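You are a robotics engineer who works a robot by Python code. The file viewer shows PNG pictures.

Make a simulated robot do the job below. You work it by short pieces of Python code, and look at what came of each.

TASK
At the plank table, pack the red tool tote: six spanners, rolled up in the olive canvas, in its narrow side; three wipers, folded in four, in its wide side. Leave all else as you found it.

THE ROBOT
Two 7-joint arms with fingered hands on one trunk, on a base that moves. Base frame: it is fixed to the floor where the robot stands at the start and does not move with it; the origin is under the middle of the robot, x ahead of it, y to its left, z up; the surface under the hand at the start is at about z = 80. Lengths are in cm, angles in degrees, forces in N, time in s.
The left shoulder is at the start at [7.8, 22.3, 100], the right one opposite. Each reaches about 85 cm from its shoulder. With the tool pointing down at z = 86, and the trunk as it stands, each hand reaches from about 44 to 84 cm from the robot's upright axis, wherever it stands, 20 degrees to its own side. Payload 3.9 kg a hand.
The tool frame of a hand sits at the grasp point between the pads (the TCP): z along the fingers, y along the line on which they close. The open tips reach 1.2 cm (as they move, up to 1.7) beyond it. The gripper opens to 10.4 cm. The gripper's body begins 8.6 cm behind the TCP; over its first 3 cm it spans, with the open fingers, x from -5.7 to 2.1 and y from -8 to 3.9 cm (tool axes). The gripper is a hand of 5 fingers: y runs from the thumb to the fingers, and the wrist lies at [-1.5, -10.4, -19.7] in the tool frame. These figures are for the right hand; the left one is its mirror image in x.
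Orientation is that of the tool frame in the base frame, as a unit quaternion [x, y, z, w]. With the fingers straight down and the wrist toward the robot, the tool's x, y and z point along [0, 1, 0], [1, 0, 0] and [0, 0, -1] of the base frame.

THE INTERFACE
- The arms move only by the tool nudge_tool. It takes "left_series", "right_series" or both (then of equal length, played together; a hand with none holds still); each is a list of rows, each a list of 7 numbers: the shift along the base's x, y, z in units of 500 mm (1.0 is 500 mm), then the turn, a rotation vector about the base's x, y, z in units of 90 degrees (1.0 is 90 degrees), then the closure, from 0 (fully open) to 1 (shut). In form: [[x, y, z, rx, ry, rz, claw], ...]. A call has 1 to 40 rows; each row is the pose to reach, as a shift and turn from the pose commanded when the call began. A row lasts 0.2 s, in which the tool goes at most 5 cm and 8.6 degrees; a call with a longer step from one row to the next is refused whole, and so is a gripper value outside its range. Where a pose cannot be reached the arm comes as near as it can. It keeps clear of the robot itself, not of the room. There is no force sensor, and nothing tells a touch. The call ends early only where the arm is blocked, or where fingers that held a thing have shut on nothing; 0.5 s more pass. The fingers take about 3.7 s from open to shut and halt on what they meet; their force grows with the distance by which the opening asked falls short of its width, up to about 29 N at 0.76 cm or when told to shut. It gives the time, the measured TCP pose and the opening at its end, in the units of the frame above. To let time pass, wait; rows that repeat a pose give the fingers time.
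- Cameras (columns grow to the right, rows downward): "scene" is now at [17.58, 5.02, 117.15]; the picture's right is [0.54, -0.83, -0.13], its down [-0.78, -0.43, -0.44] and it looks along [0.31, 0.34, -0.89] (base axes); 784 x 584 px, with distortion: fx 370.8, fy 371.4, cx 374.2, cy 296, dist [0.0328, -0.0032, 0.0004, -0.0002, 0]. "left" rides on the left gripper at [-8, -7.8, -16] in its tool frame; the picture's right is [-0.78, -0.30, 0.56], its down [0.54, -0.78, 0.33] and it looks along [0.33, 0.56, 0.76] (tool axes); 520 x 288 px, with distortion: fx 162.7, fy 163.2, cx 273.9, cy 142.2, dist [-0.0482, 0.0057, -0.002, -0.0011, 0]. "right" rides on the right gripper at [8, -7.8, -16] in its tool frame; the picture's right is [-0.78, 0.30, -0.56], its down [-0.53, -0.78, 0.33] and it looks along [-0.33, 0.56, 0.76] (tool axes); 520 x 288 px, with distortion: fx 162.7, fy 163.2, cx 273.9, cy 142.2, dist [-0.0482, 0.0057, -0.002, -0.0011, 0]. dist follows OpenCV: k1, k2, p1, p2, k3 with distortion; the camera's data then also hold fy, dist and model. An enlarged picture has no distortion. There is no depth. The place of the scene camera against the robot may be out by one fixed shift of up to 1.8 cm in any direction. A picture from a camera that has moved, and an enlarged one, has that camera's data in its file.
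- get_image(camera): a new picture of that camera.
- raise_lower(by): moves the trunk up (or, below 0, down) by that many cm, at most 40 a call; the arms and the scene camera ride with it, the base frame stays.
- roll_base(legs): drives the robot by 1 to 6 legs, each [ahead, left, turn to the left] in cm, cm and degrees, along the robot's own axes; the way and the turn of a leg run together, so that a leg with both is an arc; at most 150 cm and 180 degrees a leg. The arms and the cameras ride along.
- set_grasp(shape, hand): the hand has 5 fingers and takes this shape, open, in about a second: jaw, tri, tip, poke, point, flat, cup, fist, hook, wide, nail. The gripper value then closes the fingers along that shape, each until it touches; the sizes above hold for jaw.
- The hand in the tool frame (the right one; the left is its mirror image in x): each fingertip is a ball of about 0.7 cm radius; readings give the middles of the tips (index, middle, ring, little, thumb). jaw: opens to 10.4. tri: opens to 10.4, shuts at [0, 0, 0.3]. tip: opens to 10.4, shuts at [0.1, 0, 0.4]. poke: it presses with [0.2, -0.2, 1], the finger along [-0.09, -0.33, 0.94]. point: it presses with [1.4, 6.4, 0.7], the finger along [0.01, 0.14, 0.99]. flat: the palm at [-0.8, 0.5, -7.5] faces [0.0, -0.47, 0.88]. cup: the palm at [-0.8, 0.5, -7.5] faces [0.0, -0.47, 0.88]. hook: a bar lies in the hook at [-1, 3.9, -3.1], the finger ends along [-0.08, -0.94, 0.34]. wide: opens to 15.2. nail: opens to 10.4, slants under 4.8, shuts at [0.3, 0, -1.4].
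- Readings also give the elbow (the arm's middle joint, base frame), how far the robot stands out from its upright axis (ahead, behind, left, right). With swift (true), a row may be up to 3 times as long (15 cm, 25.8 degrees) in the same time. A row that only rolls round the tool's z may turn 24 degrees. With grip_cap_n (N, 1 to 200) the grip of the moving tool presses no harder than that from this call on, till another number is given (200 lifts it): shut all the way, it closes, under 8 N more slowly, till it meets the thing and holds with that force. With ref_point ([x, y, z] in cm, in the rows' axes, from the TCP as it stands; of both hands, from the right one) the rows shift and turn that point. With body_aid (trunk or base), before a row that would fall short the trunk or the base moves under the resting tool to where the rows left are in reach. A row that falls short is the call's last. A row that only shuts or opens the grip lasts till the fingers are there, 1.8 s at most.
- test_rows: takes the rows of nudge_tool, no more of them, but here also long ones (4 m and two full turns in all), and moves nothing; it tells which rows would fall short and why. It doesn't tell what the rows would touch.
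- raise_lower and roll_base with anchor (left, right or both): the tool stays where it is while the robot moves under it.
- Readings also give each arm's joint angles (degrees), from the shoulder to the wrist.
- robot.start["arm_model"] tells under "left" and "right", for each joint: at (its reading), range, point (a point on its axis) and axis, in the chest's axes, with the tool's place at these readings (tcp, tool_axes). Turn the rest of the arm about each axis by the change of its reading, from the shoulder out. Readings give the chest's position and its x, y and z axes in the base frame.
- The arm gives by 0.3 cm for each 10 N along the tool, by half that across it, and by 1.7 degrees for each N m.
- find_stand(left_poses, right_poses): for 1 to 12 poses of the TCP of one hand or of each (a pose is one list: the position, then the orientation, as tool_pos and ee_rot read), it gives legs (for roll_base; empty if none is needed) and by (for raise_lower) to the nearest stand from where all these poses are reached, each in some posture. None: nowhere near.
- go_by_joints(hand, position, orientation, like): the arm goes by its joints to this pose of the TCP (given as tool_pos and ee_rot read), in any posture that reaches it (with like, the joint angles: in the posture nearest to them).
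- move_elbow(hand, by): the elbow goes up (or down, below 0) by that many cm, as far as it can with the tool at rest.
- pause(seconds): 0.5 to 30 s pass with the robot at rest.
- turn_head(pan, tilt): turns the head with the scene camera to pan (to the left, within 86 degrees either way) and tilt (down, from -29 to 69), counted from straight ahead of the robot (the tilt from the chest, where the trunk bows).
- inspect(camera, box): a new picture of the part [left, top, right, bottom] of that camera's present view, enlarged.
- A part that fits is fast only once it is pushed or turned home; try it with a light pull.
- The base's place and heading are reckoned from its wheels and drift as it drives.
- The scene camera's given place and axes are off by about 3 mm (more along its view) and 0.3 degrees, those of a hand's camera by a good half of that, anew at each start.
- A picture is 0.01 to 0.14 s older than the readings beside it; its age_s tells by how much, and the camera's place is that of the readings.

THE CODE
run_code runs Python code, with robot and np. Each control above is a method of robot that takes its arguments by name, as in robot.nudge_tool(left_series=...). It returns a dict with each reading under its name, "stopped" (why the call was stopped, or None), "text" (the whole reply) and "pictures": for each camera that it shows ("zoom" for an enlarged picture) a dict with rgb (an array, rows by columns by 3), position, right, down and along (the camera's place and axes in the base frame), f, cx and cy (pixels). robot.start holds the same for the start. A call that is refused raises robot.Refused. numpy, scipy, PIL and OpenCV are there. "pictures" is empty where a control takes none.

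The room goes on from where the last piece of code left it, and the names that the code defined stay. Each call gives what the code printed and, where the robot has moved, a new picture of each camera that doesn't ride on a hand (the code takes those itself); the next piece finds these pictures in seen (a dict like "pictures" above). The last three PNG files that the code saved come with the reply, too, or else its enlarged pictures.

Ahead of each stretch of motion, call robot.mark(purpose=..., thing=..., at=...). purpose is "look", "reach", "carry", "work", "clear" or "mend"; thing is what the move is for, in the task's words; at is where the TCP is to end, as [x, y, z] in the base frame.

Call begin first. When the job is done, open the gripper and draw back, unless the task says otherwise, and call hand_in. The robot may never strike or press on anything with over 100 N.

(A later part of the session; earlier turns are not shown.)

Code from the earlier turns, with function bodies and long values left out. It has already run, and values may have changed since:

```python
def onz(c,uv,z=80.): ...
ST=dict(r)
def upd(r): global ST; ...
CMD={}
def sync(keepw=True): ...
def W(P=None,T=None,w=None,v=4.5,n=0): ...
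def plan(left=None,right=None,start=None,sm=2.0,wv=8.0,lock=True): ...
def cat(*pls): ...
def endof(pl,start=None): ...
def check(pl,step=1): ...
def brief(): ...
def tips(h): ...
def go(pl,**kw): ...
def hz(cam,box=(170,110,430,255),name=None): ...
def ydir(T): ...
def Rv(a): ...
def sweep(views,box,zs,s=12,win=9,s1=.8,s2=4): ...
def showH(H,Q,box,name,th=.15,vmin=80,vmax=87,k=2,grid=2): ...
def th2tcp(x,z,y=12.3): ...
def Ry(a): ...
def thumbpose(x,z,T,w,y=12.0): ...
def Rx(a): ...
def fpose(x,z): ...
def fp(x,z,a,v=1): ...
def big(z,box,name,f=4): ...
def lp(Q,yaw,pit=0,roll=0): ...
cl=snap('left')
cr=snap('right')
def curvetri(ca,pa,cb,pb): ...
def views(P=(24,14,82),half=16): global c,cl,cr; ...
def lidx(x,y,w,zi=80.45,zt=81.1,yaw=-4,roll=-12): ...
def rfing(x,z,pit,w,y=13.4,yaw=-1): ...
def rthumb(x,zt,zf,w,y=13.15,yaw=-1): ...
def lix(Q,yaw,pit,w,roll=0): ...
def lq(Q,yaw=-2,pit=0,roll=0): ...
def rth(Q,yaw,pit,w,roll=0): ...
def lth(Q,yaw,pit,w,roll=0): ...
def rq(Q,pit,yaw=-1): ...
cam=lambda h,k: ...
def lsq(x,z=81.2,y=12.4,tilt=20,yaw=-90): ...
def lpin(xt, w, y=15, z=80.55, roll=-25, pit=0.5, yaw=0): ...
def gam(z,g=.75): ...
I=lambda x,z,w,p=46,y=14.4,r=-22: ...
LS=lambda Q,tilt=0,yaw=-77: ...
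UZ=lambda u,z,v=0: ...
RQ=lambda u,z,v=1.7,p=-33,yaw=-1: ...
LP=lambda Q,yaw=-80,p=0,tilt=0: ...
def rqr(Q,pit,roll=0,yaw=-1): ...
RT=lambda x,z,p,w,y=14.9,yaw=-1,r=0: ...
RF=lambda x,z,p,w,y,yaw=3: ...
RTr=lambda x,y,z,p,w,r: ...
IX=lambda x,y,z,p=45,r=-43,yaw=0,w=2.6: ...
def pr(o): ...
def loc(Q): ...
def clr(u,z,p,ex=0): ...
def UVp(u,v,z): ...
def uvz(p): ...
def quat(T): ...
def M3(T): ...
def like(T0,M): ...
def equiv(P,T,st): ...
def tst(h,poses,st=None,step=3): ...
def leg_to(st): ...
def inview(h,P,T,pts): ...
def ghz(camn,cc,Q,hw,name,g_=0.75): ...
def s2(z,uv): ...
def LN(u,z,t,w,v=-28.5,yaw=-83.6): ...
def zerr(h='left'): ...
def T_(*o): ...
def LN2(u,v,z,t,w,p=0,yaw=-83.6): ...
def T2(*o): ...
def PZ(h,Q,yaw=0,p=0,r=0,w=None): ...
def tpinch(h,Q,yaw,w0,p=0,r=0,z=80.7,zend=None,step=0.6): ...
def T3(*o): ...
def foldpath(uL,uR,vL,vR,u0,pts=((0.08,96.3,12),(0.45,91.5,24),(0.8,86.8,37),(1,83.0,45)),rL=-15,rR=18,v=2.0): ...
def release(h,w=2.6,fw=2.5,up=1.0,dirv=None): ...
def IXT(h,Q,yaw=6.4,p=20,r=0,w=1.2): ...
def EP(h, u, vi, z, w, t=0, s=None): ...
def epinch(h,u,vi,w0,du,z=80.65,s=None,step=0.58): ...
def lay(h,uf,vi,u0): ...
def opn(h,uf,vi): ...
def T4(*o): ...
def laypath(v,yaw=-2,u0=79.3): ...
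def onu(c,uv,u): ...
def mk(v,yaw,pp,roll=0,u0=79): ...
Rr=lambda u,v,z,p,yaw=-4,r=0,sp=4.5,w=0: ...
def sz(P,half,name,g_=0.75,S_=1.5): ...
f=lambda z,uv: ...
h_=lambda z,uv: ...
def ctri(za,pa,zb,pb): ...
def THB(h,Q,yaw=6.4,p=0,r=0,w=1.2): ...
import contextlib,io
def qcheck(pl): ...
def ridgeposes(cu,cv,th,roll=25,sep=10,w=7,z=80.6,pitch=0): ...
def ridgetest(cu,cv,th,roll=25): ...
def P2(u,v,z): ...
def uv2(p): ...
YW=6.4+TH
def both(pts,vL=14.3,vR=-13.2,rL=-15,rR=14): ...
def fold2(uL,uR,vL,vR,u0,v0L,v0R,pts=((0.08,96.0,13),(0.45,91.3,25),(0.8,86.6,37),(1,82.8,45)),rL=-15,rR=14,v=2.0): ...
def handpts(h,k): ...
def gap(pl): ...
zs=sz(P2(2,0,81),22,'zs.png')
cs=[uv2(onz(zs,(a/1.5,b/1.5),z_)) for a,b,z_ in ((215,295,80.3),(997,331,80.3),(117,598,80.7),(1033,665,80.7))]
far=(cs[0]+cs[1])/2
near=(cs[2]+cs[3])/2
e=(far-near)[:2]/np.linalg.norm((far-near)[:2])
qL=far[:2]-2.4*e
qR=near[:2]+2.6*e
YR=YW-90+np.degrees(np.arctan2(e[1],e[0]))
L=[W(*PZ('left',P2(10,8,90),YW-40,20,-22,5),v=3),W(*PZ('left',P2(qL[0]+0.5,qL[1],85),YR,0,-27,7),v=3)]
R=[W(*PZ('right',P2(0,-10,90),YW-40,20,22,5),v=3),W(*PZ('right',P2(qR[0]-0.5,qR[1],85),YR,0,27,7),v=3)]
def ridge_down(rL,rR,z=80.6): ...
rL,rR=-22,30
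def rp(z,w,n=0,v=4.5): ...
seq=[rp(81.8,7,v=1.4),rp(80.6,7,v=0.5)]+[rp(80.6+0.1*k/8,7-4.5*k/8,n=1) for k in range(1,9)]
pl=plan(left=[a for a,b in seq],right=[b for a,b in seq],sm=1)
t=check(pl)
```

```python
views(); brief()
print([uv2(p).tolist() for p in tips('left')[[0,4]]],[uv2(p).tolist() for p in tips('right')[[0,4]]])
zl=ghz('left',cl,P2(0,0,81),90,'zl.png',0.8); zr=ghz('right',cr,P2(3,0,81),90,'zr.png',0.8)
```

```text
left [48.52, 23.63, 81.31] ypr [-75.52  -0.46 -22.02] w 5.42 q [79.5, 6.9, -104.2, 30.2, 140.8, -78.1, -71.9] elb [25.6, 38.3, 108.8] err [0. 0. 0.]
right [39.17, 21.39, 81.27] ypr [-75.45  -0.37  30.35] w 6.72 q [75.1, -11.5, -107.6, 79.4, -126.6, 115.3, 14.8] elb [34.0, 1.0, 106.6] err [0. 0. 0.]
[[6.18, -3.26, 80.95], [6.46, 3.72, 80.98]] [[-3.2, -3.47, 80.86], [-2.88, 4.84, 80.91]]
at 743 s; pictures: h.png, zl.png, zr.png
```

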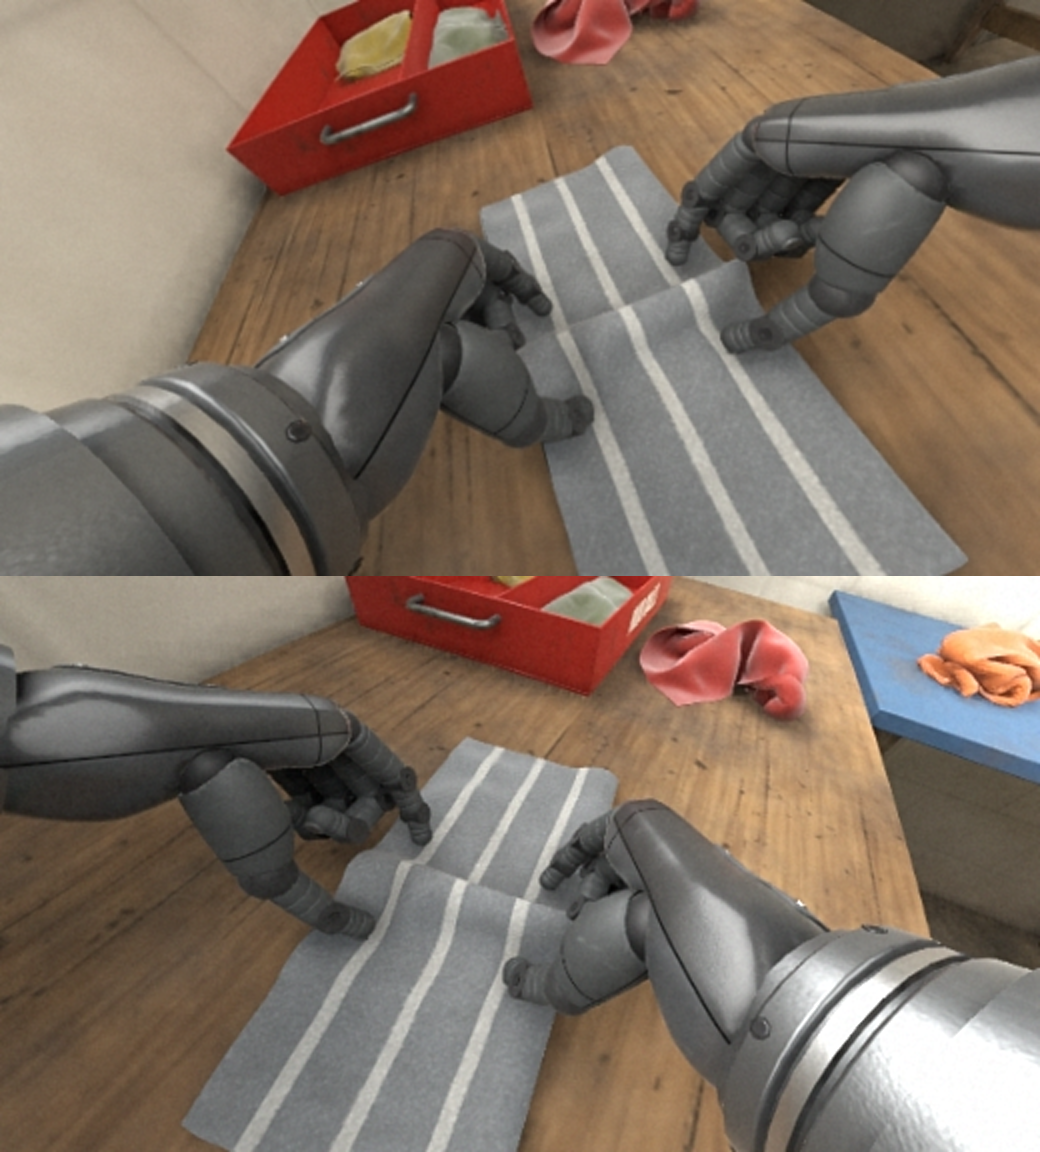

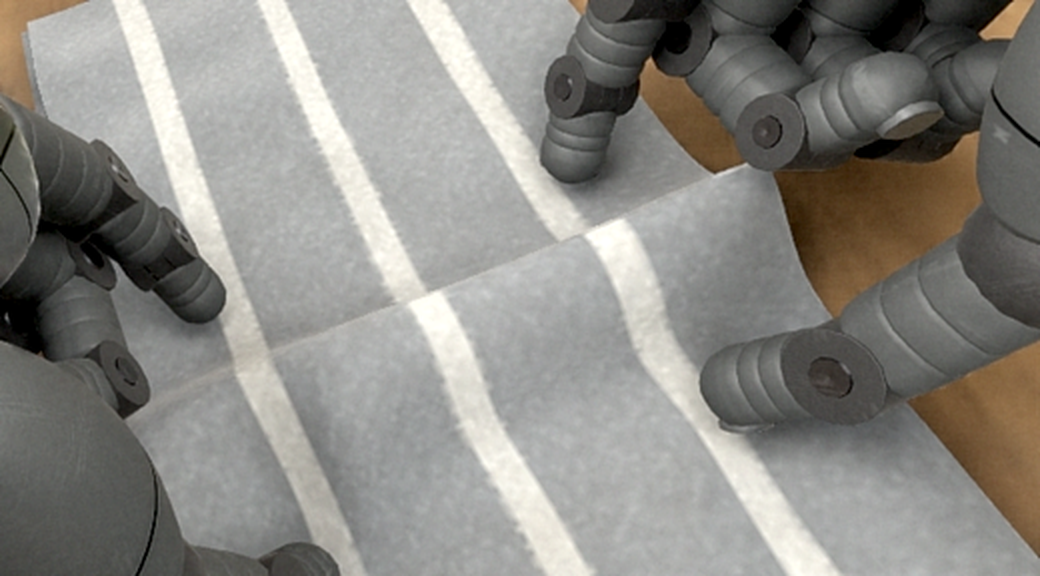

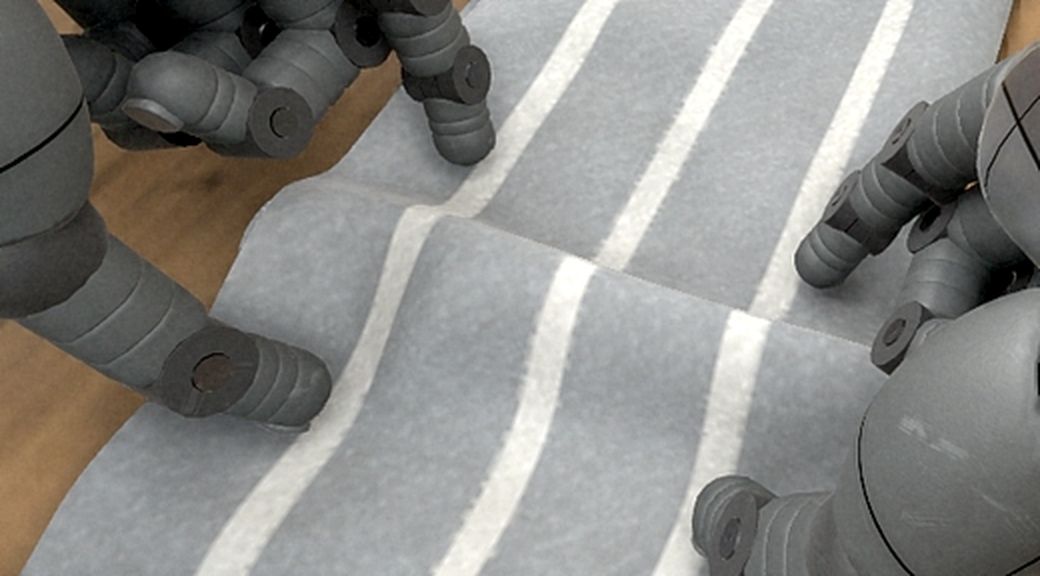

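```python
def rp2(zl_,zr_,wl,wr,n=1): return (W(*PZ('left',P2(qL[0],qL[1],zl_),YR,-0.5,rL,wl),n=n),W(*PZ('right',P2(qR[0],qR[1],zr_),YR,-0.3,rR,wr),n=n))
seq=[rp2(80.8,80.72,5.4,6.6)]+[rp2(80.8,80.72,5.4-3.2*k/8,6.6-4.4*k/8) for k in range(1,9)]
pl=plan(left=[a for a,b in seq],right=[b for a,b in seq],sm=0.5); t=check(pl)
if 'every row' in t['text']:
    try: go(pl,grip_cap_n=20)
    except RuntimeError: pass
    brief(); views()
    print([uv2(p).tolist() for p in tips('left')[[0,4]]],[uv2(p).tolist() for p in tips('right')[[0,4]]])
    zl=ghz('left',cl,P2(0,0,82),80,'zl.png',0.8); zr=ghz('right',cr,P2(4,0,82),80,'zr.png',0.8)
```

```text
rows 16 step 1 | every row is in reach
t 756.0 rows 16 wall 95
left [48.66, 23.66, 81.31] ypr [-75.61  -0.59 -22.04] w 2.29 q [79.2, 6.2, -104.1, 28.6, 140.9, -78.8, -72.6] elb [25.7, 37.9, 108.7] err [ 0.09 -0.05  0.19]
right [39.15, 21.19, 81.09] ypr [-75.45  -0.37  30.35] w 1.73 q [74.9, -11.3, -107.8, 79.5, -126.8, 115.2, 14.9] elb [34.0, 0.9, 106.5] err [-0.03 -0.08  0.07]
[[6.42, -2.13, 81.05], [6.46, 1.86, 81.04]] [[-3.13, -0.89, 80.99], [-2.98, 1.28, 81.08]]
at 756 s; pictures: scene, h.png, zl.png, zr.png
```

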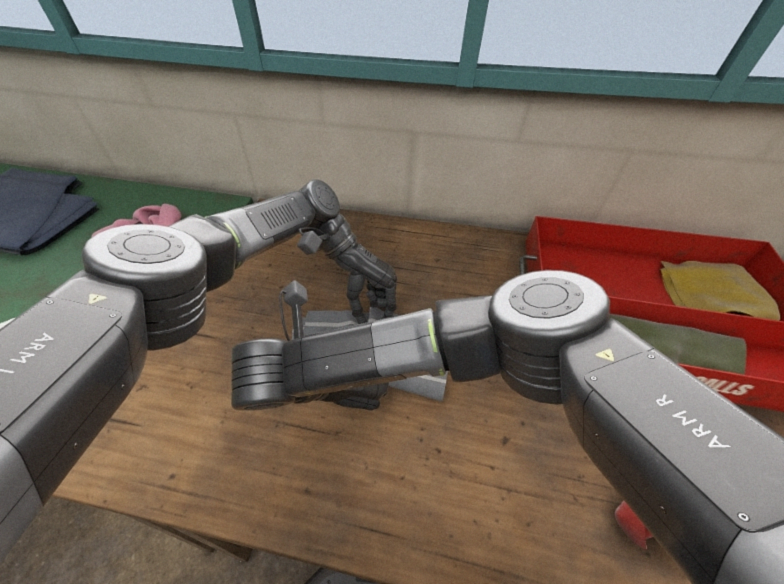

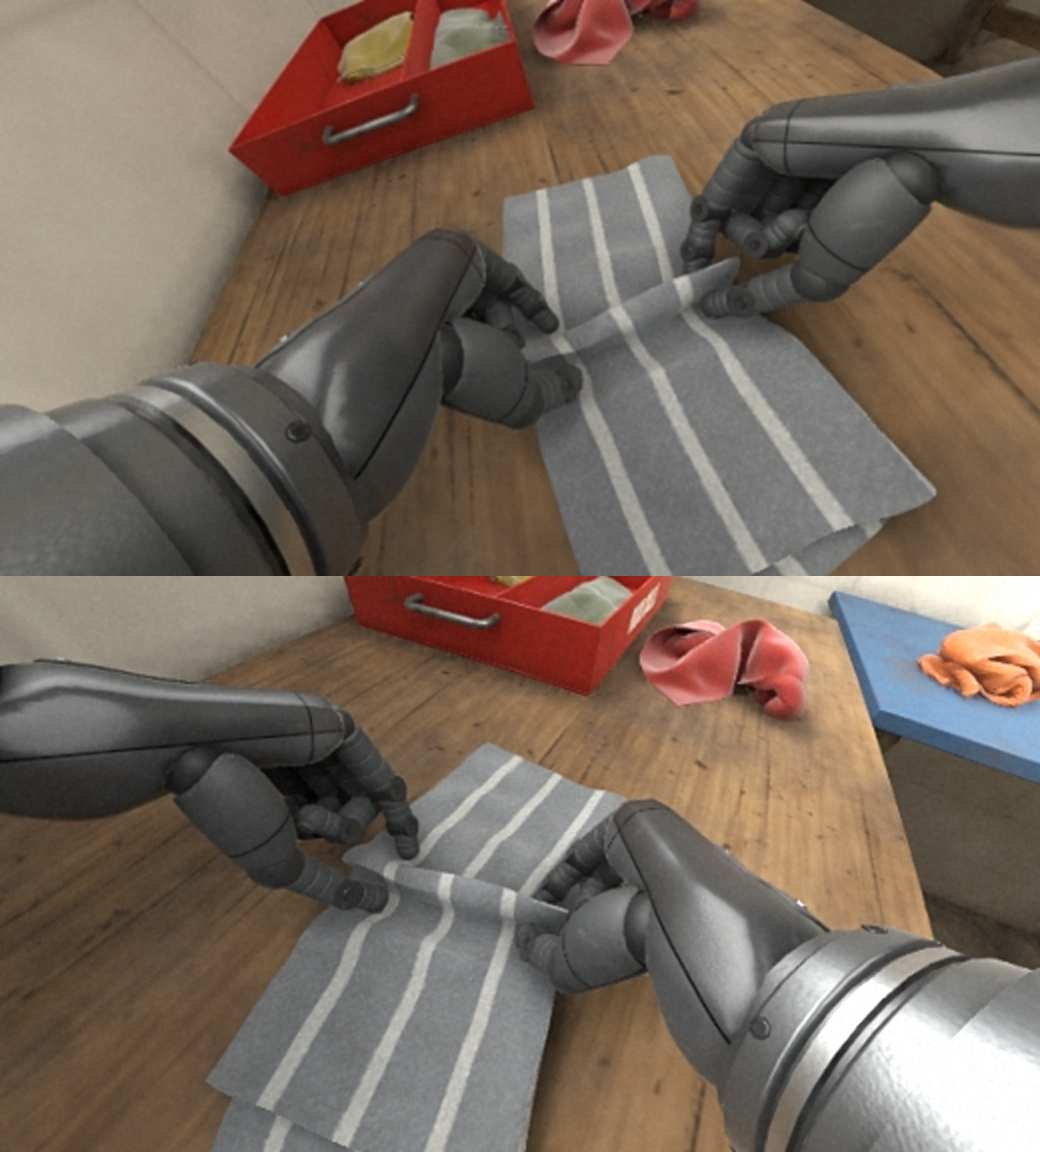

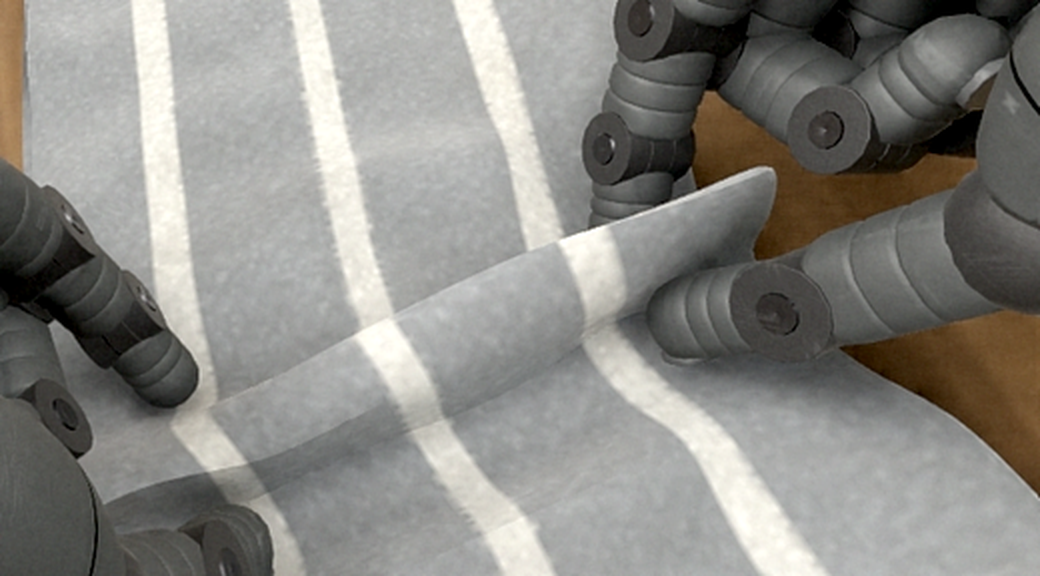

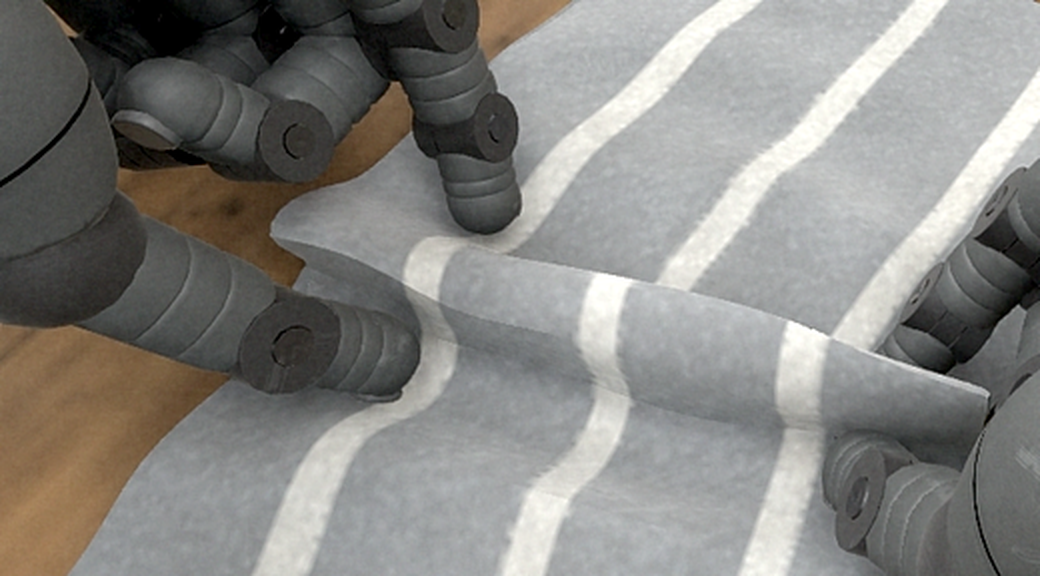

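```python
seq=[rp2(80.85,80.8,1.6,1.2),rp2(80.9,80.85,1.05,0.7),rp2(80.95,80.9,0.5,0.2),rp2(81.05,81.0,0,0),rp2(81.2,81.2,0,0),rp2(81.4,81.4,0,0)]
pl=plan(left=[a for a,b in seq],right=[b for a,b in seq],sm=0.5); t=check(pl)
if 'every row' in t['text']:
    try: go(pl,grip_cap_n=15)
    except RuntimeError: pass
    brief(); views()
    print([uv2(p).tolist() for p in tips('left')[[0,4]]],[uv2(p).tolist() for p in tips('right')[[0,4]]])
    zl=ghz('left',cl,P2(0,0,82),80,'zl.png',0.8); zr=ghz('right',cr,P2(4,0,82),80,'zr.png',0.8)
```

```text
rows 8 step 1 | every row is in reach
t 758.8 rows 8 wall 24
left [48.61, 23.73, 81.61] ypr [-75.49  -0.57 -22.04] w 1.0 q [79.7, 7.1, -103.9, 30.5, 140.6, -78.2, -71.7] elb [25.6, 38.4, 108.9] err [ 0.04  0.02 -0.11]
right [39.16, 21.23, 81.66] ypr [-75.26  -0.54  30.33] w 0.76 q [75.6, -11.2, -107.3, 80.3, -126.3, 115.8, 15.0] elb [34.1, 0.8, 106.8] err [-0.02 -0.04 -0.04]
[[6.27, -0.85, 81.38], [6.44, 0.73, 81.53]] [[-2.95, -0.52, 81.5], [-3.07, 1.1, 81.55]]
at 759 s; pictures: scene, h.png, zl.png, zr.png
```

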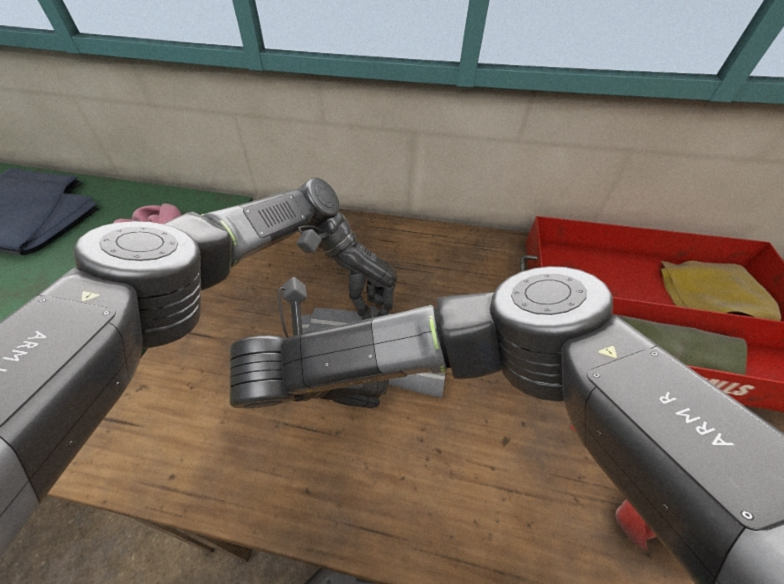

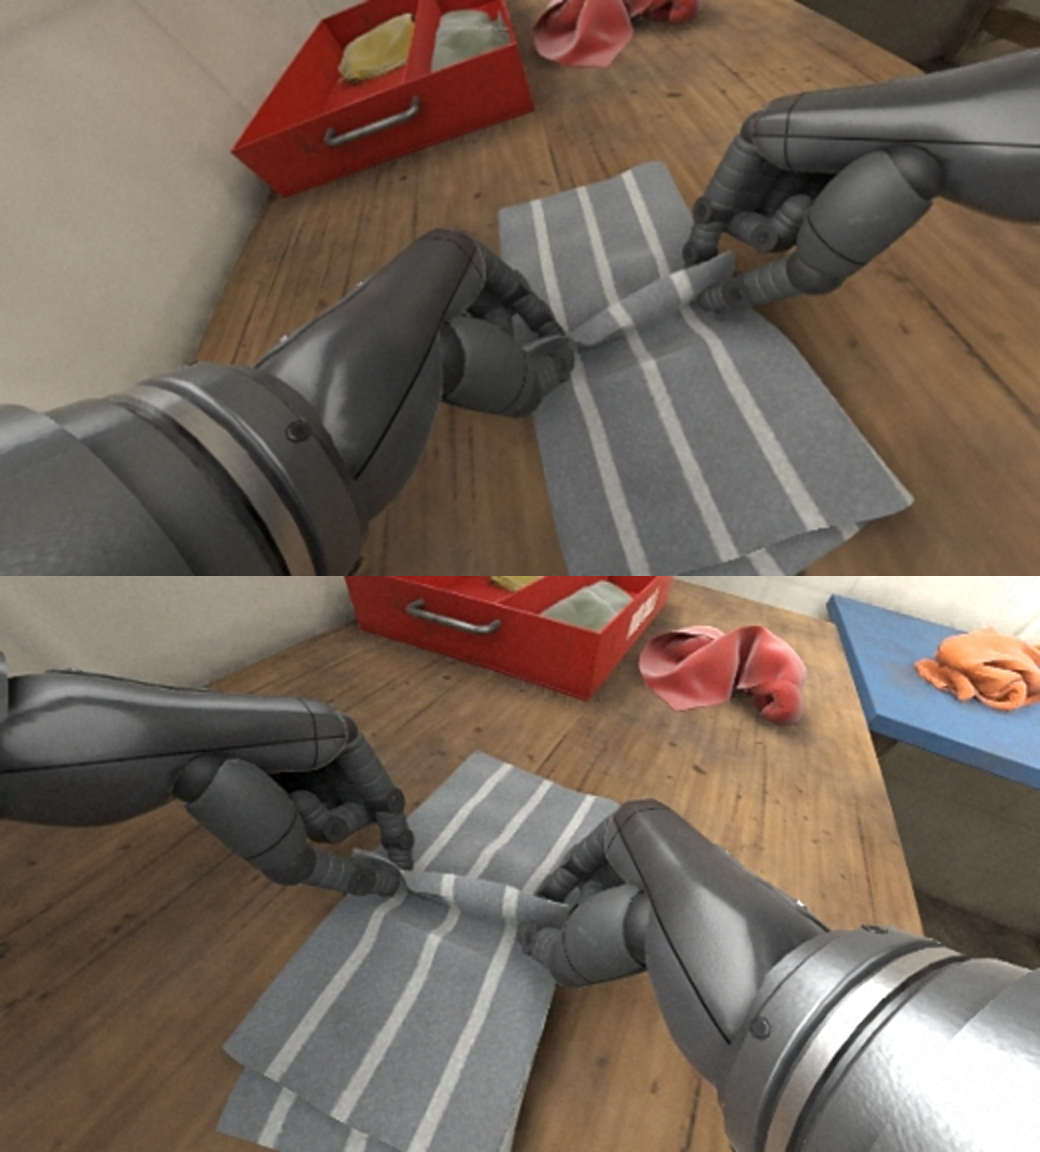

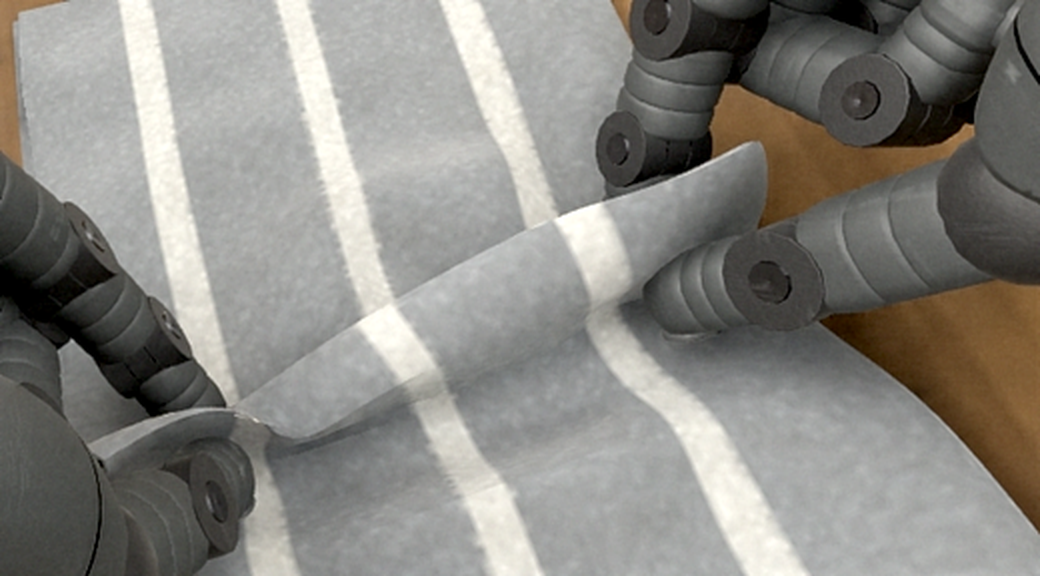

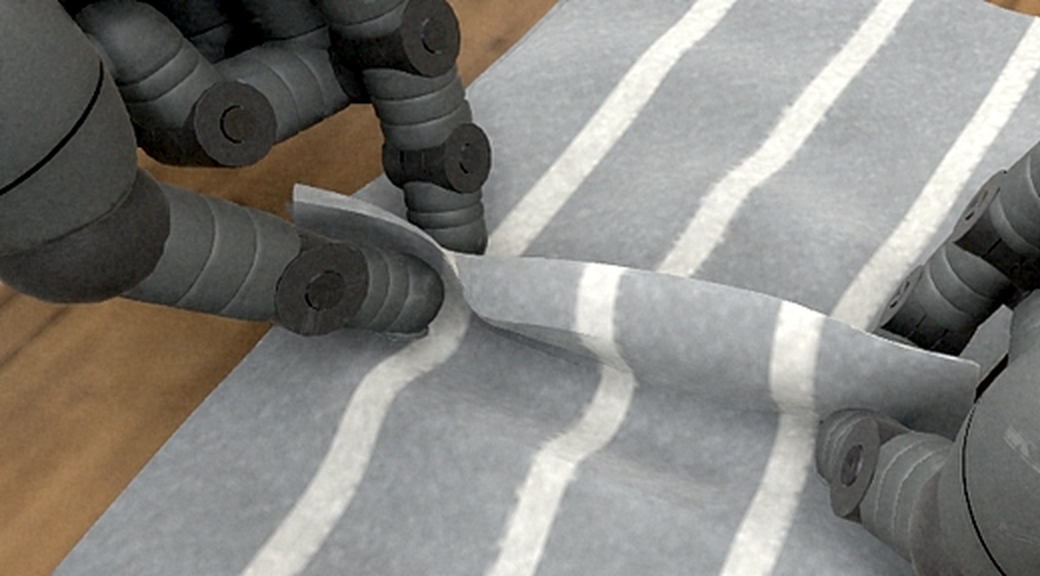

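```python
SEP=float(np.linalg.norm((P2(qL[0],qL[1],0)-P2(qR[0],qR[1],0))))
def pair(C,yaw,p,rL=-24,rR=28,sep=SEP):
    a=np.radians(yaw); lf=np.array([-np.sin(a),np.cos(a),0]); C=np.array(C,float)
    return PZ('left',C+lf*sep/2,yaw,p,rL,0),PZ('right',C-lf*sep/2,yaw,p,rR,0)
def pplan(items,start=None,wv=6,sm=2,st=None):
    L=[];R=[]
    for (l,r),sp in items:
        if st: l=(*equiv(l[0],l[1],st),0); r=(*equiv(r[0],r[1],st),0)
        L.append(W(*l,v=sp));R.append(W(*r,v=sp))
    return plan(left=L,right=R,start=start,wv=wv,sm=sm)
CMD['left'][2]=0;CMD['right'][2]=0
Cr=P2((qL[0]+qR[0])/2,(qL[1]+qR[1])/2,0); print(uvz(Cr),SEP)
up=lambda z:np.array([0,0,z])
lift=[(pair(Cr+up(88),YR+3,0,-22,30),1.6),(pair(Cr+up(95),YR+14,0,-22,30),1.8),(pair(UVp(50,13,100),-30,-5,-23,29),2.2),(pair(UVp(54,9,102),8,-12),2.2)]
plL=pplan(lift); print(qcheck(plL),gap(plL))
def tote(vc,yaw=6.4):
    return [(pair(UVp(66,vc+3,103),yaw,-18),3),(pair(UVp(75.5,vc,100),yaw,-25),2.5),(pair(UVp(78,vc,94.5),yaw,-28),1.5),(pair(UVp(73,vc,91),yaw,-24),1.3),(pair(UVp(67.5,vc,86.6),yaw,-14),1.3)]
for st in ((-0.5,3,-5),(-0.5,1,-12),(-0.5,0,-18)):
    pl=cat(plL,pplan(tote(-18.9),start=endof(plL),st=st))
    with contextlib.redirect_stdout(io.StringIO()): t=check(pl)
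    print(st,len(pl['left']),' | '.join(x[:260] for x in t['text'].split('\n') if 'fingertips' not in x))
```

```text
[46.13 17.46  0.  ] 9.397350450690565
OK [3.4, 3.3, 3.3, 3.3, 3.3, 3.3, 3.3, 3.3, 3.3, 3.2, 3.0, 3.0, 3.1, 3.2, 3.2, 3.0, 2.9, 2.8, 2.9, 3.1, 3.3, 3.4]
(-0.5, 3, -5) 48 right hand would fall short: row 17, 18, 19, 20 (row 17: joint 3 at its end (1 is at the shoulder); short by 1.3 cm and 1.0 degrees; another posture of the arm reaches the last pose; with body_aid the robot looks for a place from which the rows are in reach)
(-0.5, 1, -12) 49 right hand would fall short: row 17, 18, 19, 20, 21, 22 (row 17: joint 3 at its end (1 is at the shoulder); short by 3.0 cm and 2.0 degrees; another posture of the arm reaches the last pose; with body_aid the robot looks for a place from which the rows are in 
(-0.5, 0, -18) 51 right hand would fall short: row 17, 18, 19, 20, 21, 22, 23, 24, 25, 26 (row 17: joint 3 at its end (1 is at the shoulder); short by 1.8 cm and 1.0 degrees; the last pose is in reach with the trunk moved by -15.0 cm; with body_aid the robot looks for a place f
at 759 s; pictures: scene
```

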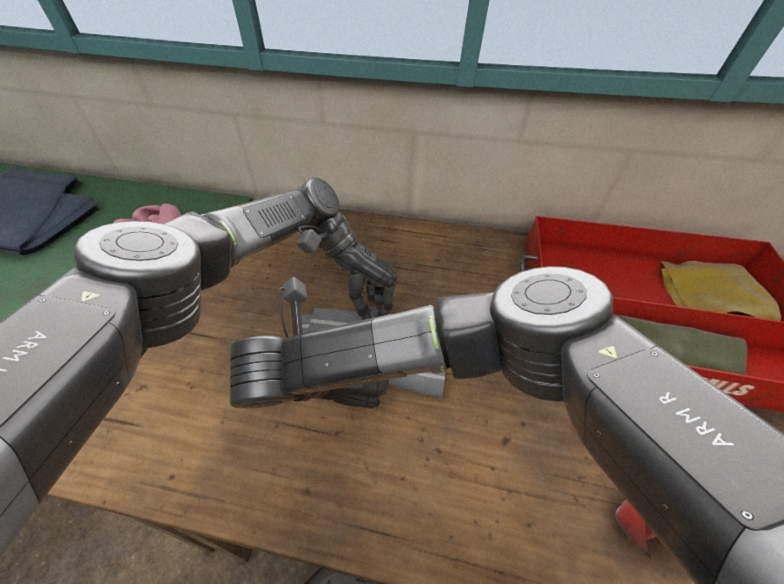

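```python
robot.mark(purpose='work',thing='grey wiper',at=plL['left'][-1][0].tolist())
go(plL); brief(); views()
zs=sz(UVp(54,9,95),14,'zs.png')
zl=ghz('left',cl,UVp(54,9,95),70,'zl.png',0.8)
```

```text
t 764.6 rows 22 wall 57
left [52.02, 19.73, 102.26] ypr [  7.7  -12.01 -23.82] w 0.73 q [114.6, 29.2, -116.8, 105.4, 49.9, -37.2, 103.1] elb [18.4, 49.2, 126.8] err [ 0.1  -0.02 -0.05]
right [53.19, 10.09, 102.24] ypr [  8.02 -12.25  28.2 ] w 0.68 q [116.2, 45.9, -119.2, 117.8, -139.6, 44.3, -65.8] elb [34.7, -30.7, 125.3] err [-0.08 -0.05 -0.06]
at 766 s; pictures: scene, h.png, zs.png, zl.png
```

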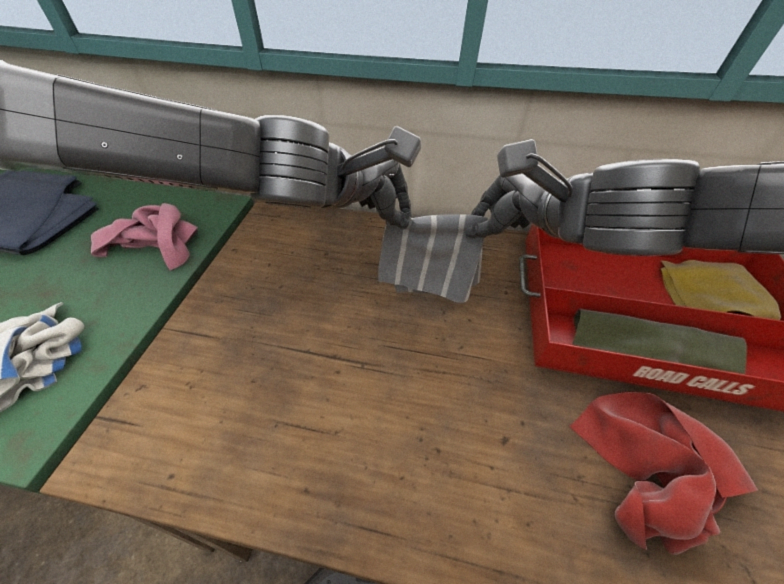

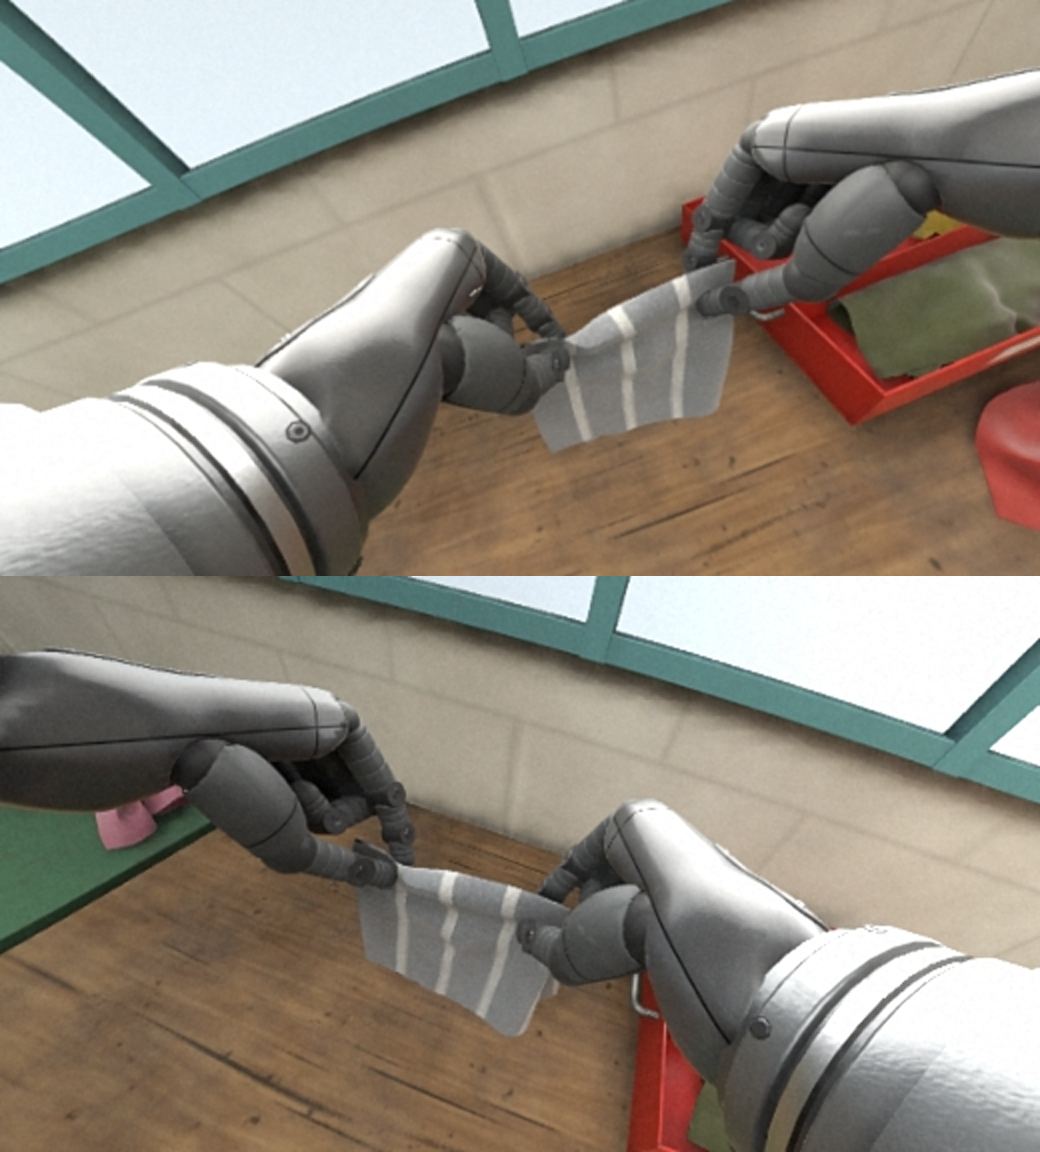

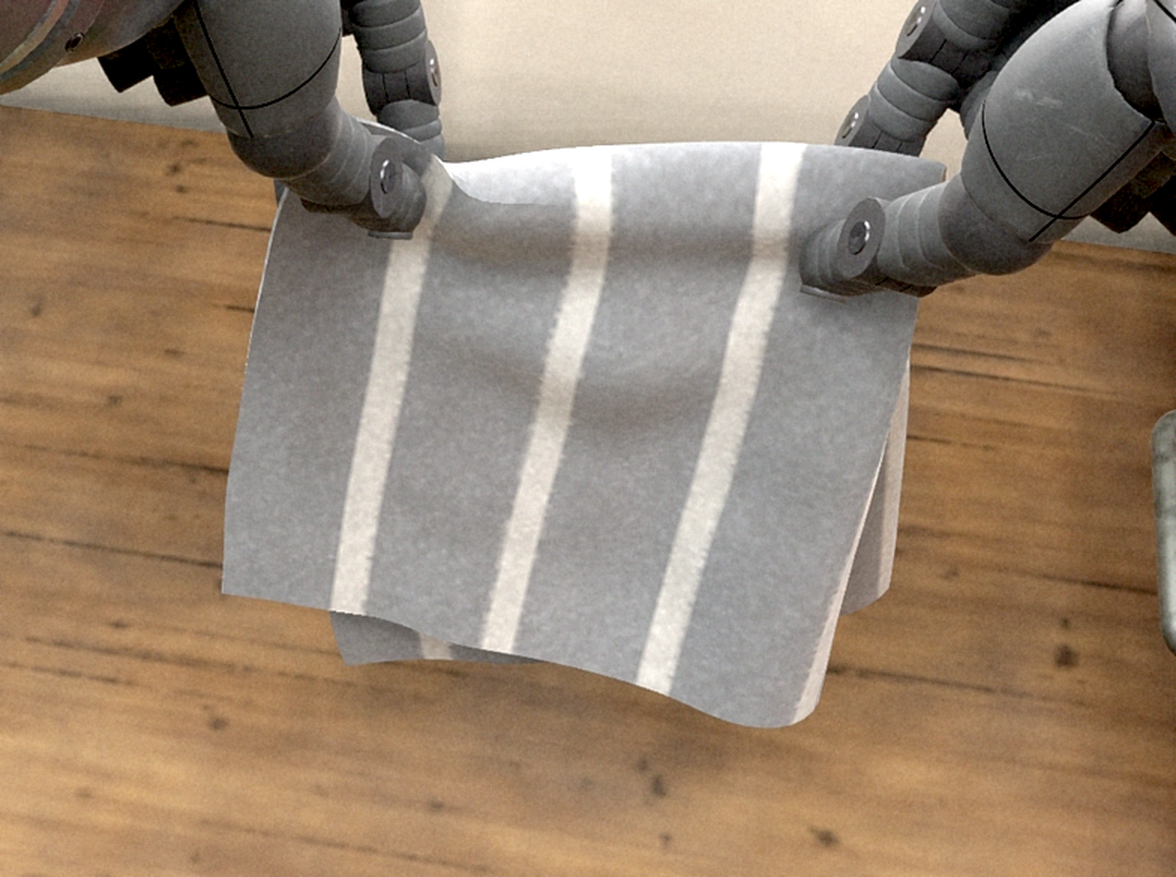

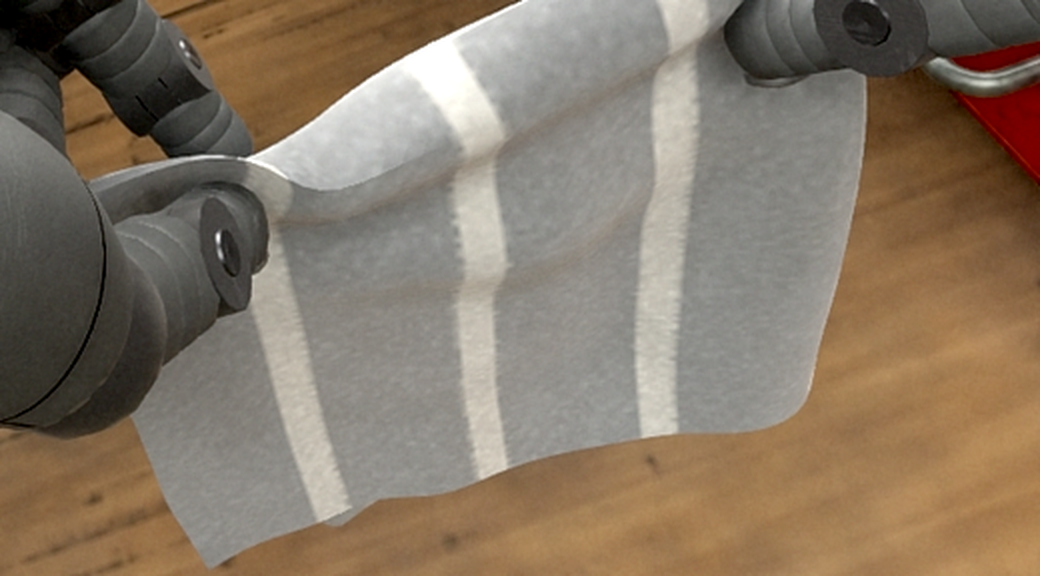

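```python
zr=ghz('right',cr,UVp(54,9,95),70,'zr.png',0.8)
print('outer near-left',T3(f(zs,(222,592)),h_(zl,(211,569))))
print('inner near-left',T3(f(zs,(347,664)),h_(zl,(337,527))))
print('near right',T3(f(zs,(800,722)),h_(zl,(800,415))))
print('far right',T3(f(zs,(888,595)),(cr,(279,209))))
for st,yaw,rl_,rr_ in (((-0.5,3,0),6.4,-24,28),((-0.5,3,-5),0,-24,28),((-0.5,3,-5),6.4,-32,20),((-0.5,3,-5),2,-34,18),((-0.5,0,2),4,-32,20),((-0.89,6,15.4),0,-30,22)):
    it=[(pair(UVp(66,-16,103),yaw,-18,rl_,rr_),3),(pair(UVp(75.5,-19,100),yaw,-25,rl_,rr_),2.5),(pair(UVp(78,-19,94.5),yaw,-28,rl_,rr_),1.5),(pair(UVp(73,-19,91),yaw,-24,rl_,rr_),1.3),(pair(UVp(67.5,-19,86.6),yaw,-14,rl_,rr_),1.3)]
    pl=pplan(it,st=st)
    with contextlib.redirect_stdout(io.StringIO()): t=check(pl)
    print(st,yaw,rl_,rr_,len(pl['left']),' | '.join(x[:170] for x in t['text'].split('\n') if 'fingertips' not in x))
```

```text
outer near-left ([52.76, 17.6, 89.11], [0.11, 0.11])
inner near-left ([53.79, 14.52, 85.97], [0.0, 0.0])
near right ([51.92, 3.09, 88.52], [0.24, 0.24])
far right ([56.33, 0.88, 89.12], [0.14, 0.14])
(-0.5, 3, 0) 6.4 -24 28 26 left hand would fall short: row 14, 15, 16 (row 14: the arm is stretched; short by 1.0 cm and 0.0 degrees; another posture of the arm reaches the last pose; with body_aid | right hand would fall short: row 14, 15 (row 14: the arm is stretched; short by 0.7 cm and 0.0 degrees; another posture of the arm reaches the last pose; with body_aid th
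(-0.5, 3, -5) 0 -24 28 26 right hand would fall short: row 14, 15 (row 14: the arm is stretched; short by 0.6 cm and 0.0 degrees; another posture of the arm reaches the last pose; with body_aid th
(-0.5, 3, -5) 6.4 -32 20 26 right hand would fall short: row 10, 11, 12, 13, 14, 15, 16, 17, 18, 19, 20, 21, 22, 23 (row 10: joint 7 at its end (1 is at the shoulder); short by 0.9 cm and 1.0 degree
(-0.5, 3, -5) 2 -34 18 26 right hand would fall short: row 13, 14, 15, 16, 17 (row 13: joint 7 at its end (1 is at the shoulder); short by 1.3 cm and 1.0 degrees; another posture of the arm reache
(-0.5, 0, 2) 4 -32 20 26 left hand would fall short: row 14, 15 (row 14: the arm is stretched; short by 1.1 cm and 1.0 degrees; another posture of the arm reaches the last pose; with body_aid the
(-0.89, 6, 15.4) 0 -30 22 30 left hand would fall short: row 12, 13, 14, 15, 16, 17, 18, 19, 20, 21, 22, 23, 24, 25, 26, 27, 28, 29, 30 (row 12: joint 2 at its end (1 is at the shoulder); short by 1.
at 766 s; pictures: scene, zr.png
```

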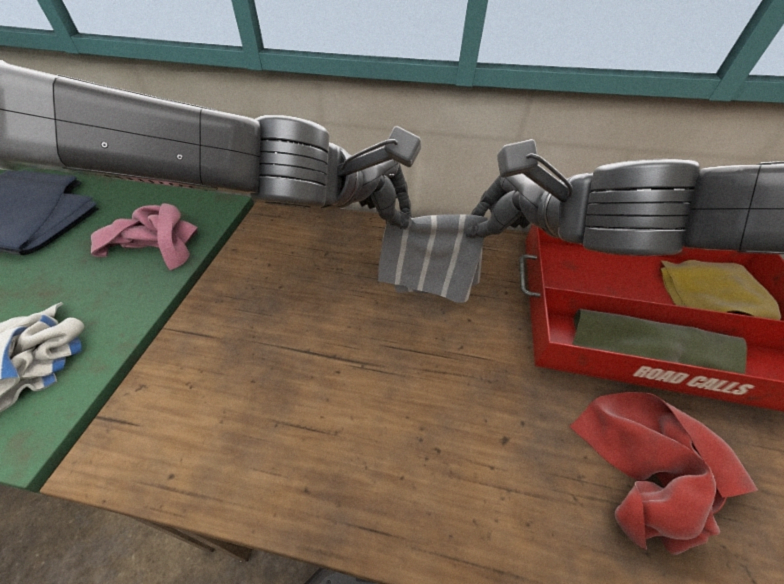

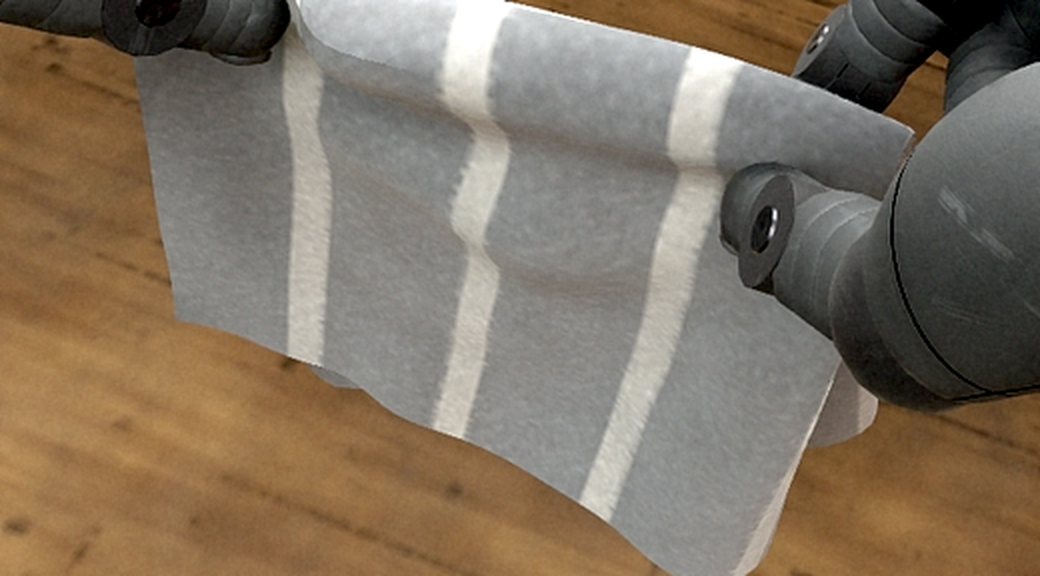

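```python
def toteitems(vc,yaw,rl_=-24,rr_=28,u0=77):
    P_=lambda u,z,p,v=vc:pair(UVp(u,v,z),yaw,p,rl_,rr_)
    return [(P_(68,104.8,-20,vc+1),3),(P_(74.5,101.5,-27),2.3),(P_(u0,97.2,-30),1.4)],[(P_(u0-1.5,95,-29),1.1),(P_(72,91.8,-25),1.3),(P_(69,89,-19),1.3),(P_(66.8,86.8,-14),1.1)]
for st,yaw in (((-0.5,3,-5),3),((-0.5,3,-5),5),((-0.3,2,-4),4),((-0.3,2,-7),4)):
    a,b=toteitems(-19.3,yaw); pl=pplan(a+b,st=st)
    print(st,yaw,qcheck(pl))
print(leg_to((-0.5,3,-5)))
```

```text
(-0.5, 3, -5) 3 OK
(-0.5, 3, -5) 5 row 14: the arm is stretched short by 1.3 cm and 0.0 degrees
(-0.3, 2, -4) 4 OK
(-0.3, 2, -7) 4 row 13: the arm is stretched short by 0.4 cm and 0.0 degrees
[0.11620367264124476, -3.0490384673062794, -20.4]
at 766 s; pictures: scene
```

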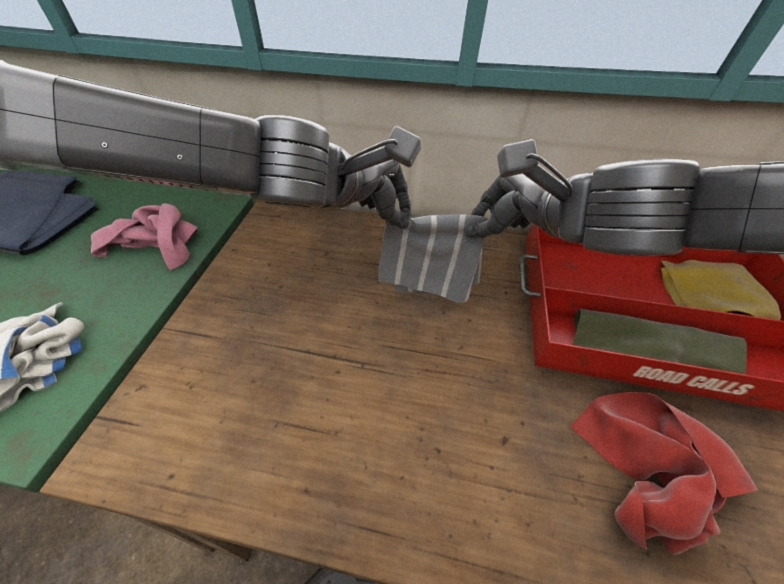

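```python
pl=pplan([(pair(UVp(58,9,105.3),20,-16),1.8)],wv=4); t=check(pl)
if 'every row' in t['text']:
    robot.mark(purpose='carry',thing='grey wiper',at=UVp(66.8,-14.6,86.8).tolist())
    go(pl)
    r=upd(robot.roll_base(legs=[leg_to((-0.3,2,-4))])); print(r['stopped'],ST['robot x, y, heading']); sync(); CMD['left'][2]=0;CMD['right'][2]=0
    brief(); views()
    zt=sz(UVp(65,-28,85),28,'zt.png',1.0)
```

```text
rows 6 step 1 | every row is in reach
t 767.3 rows 6 wall 15
None [-0.39, 2.04, -4.4]
left [57.07, -3.42, 105.46] ypr [  0.23 -16.15 -23.7 ] w 0.72 q [115.1, 24.3, -113.0, 102.8, 46.1, -50.9, 112.8] elb [33.0, 33.6, 127.6] err [0. 0. 0.]
right [57.04, -13.18, 105.49] ypr [  0.65 -16.17  28.1 ] w 0.68 q [121.5, 43.7, -125.5, 103.6, -124.3, 21.8, -88.3] elb [20.9, -43.6, 127.6] err [0. 0. 0.]
at 770 s; pictures: scene, h.png, zt.png
```

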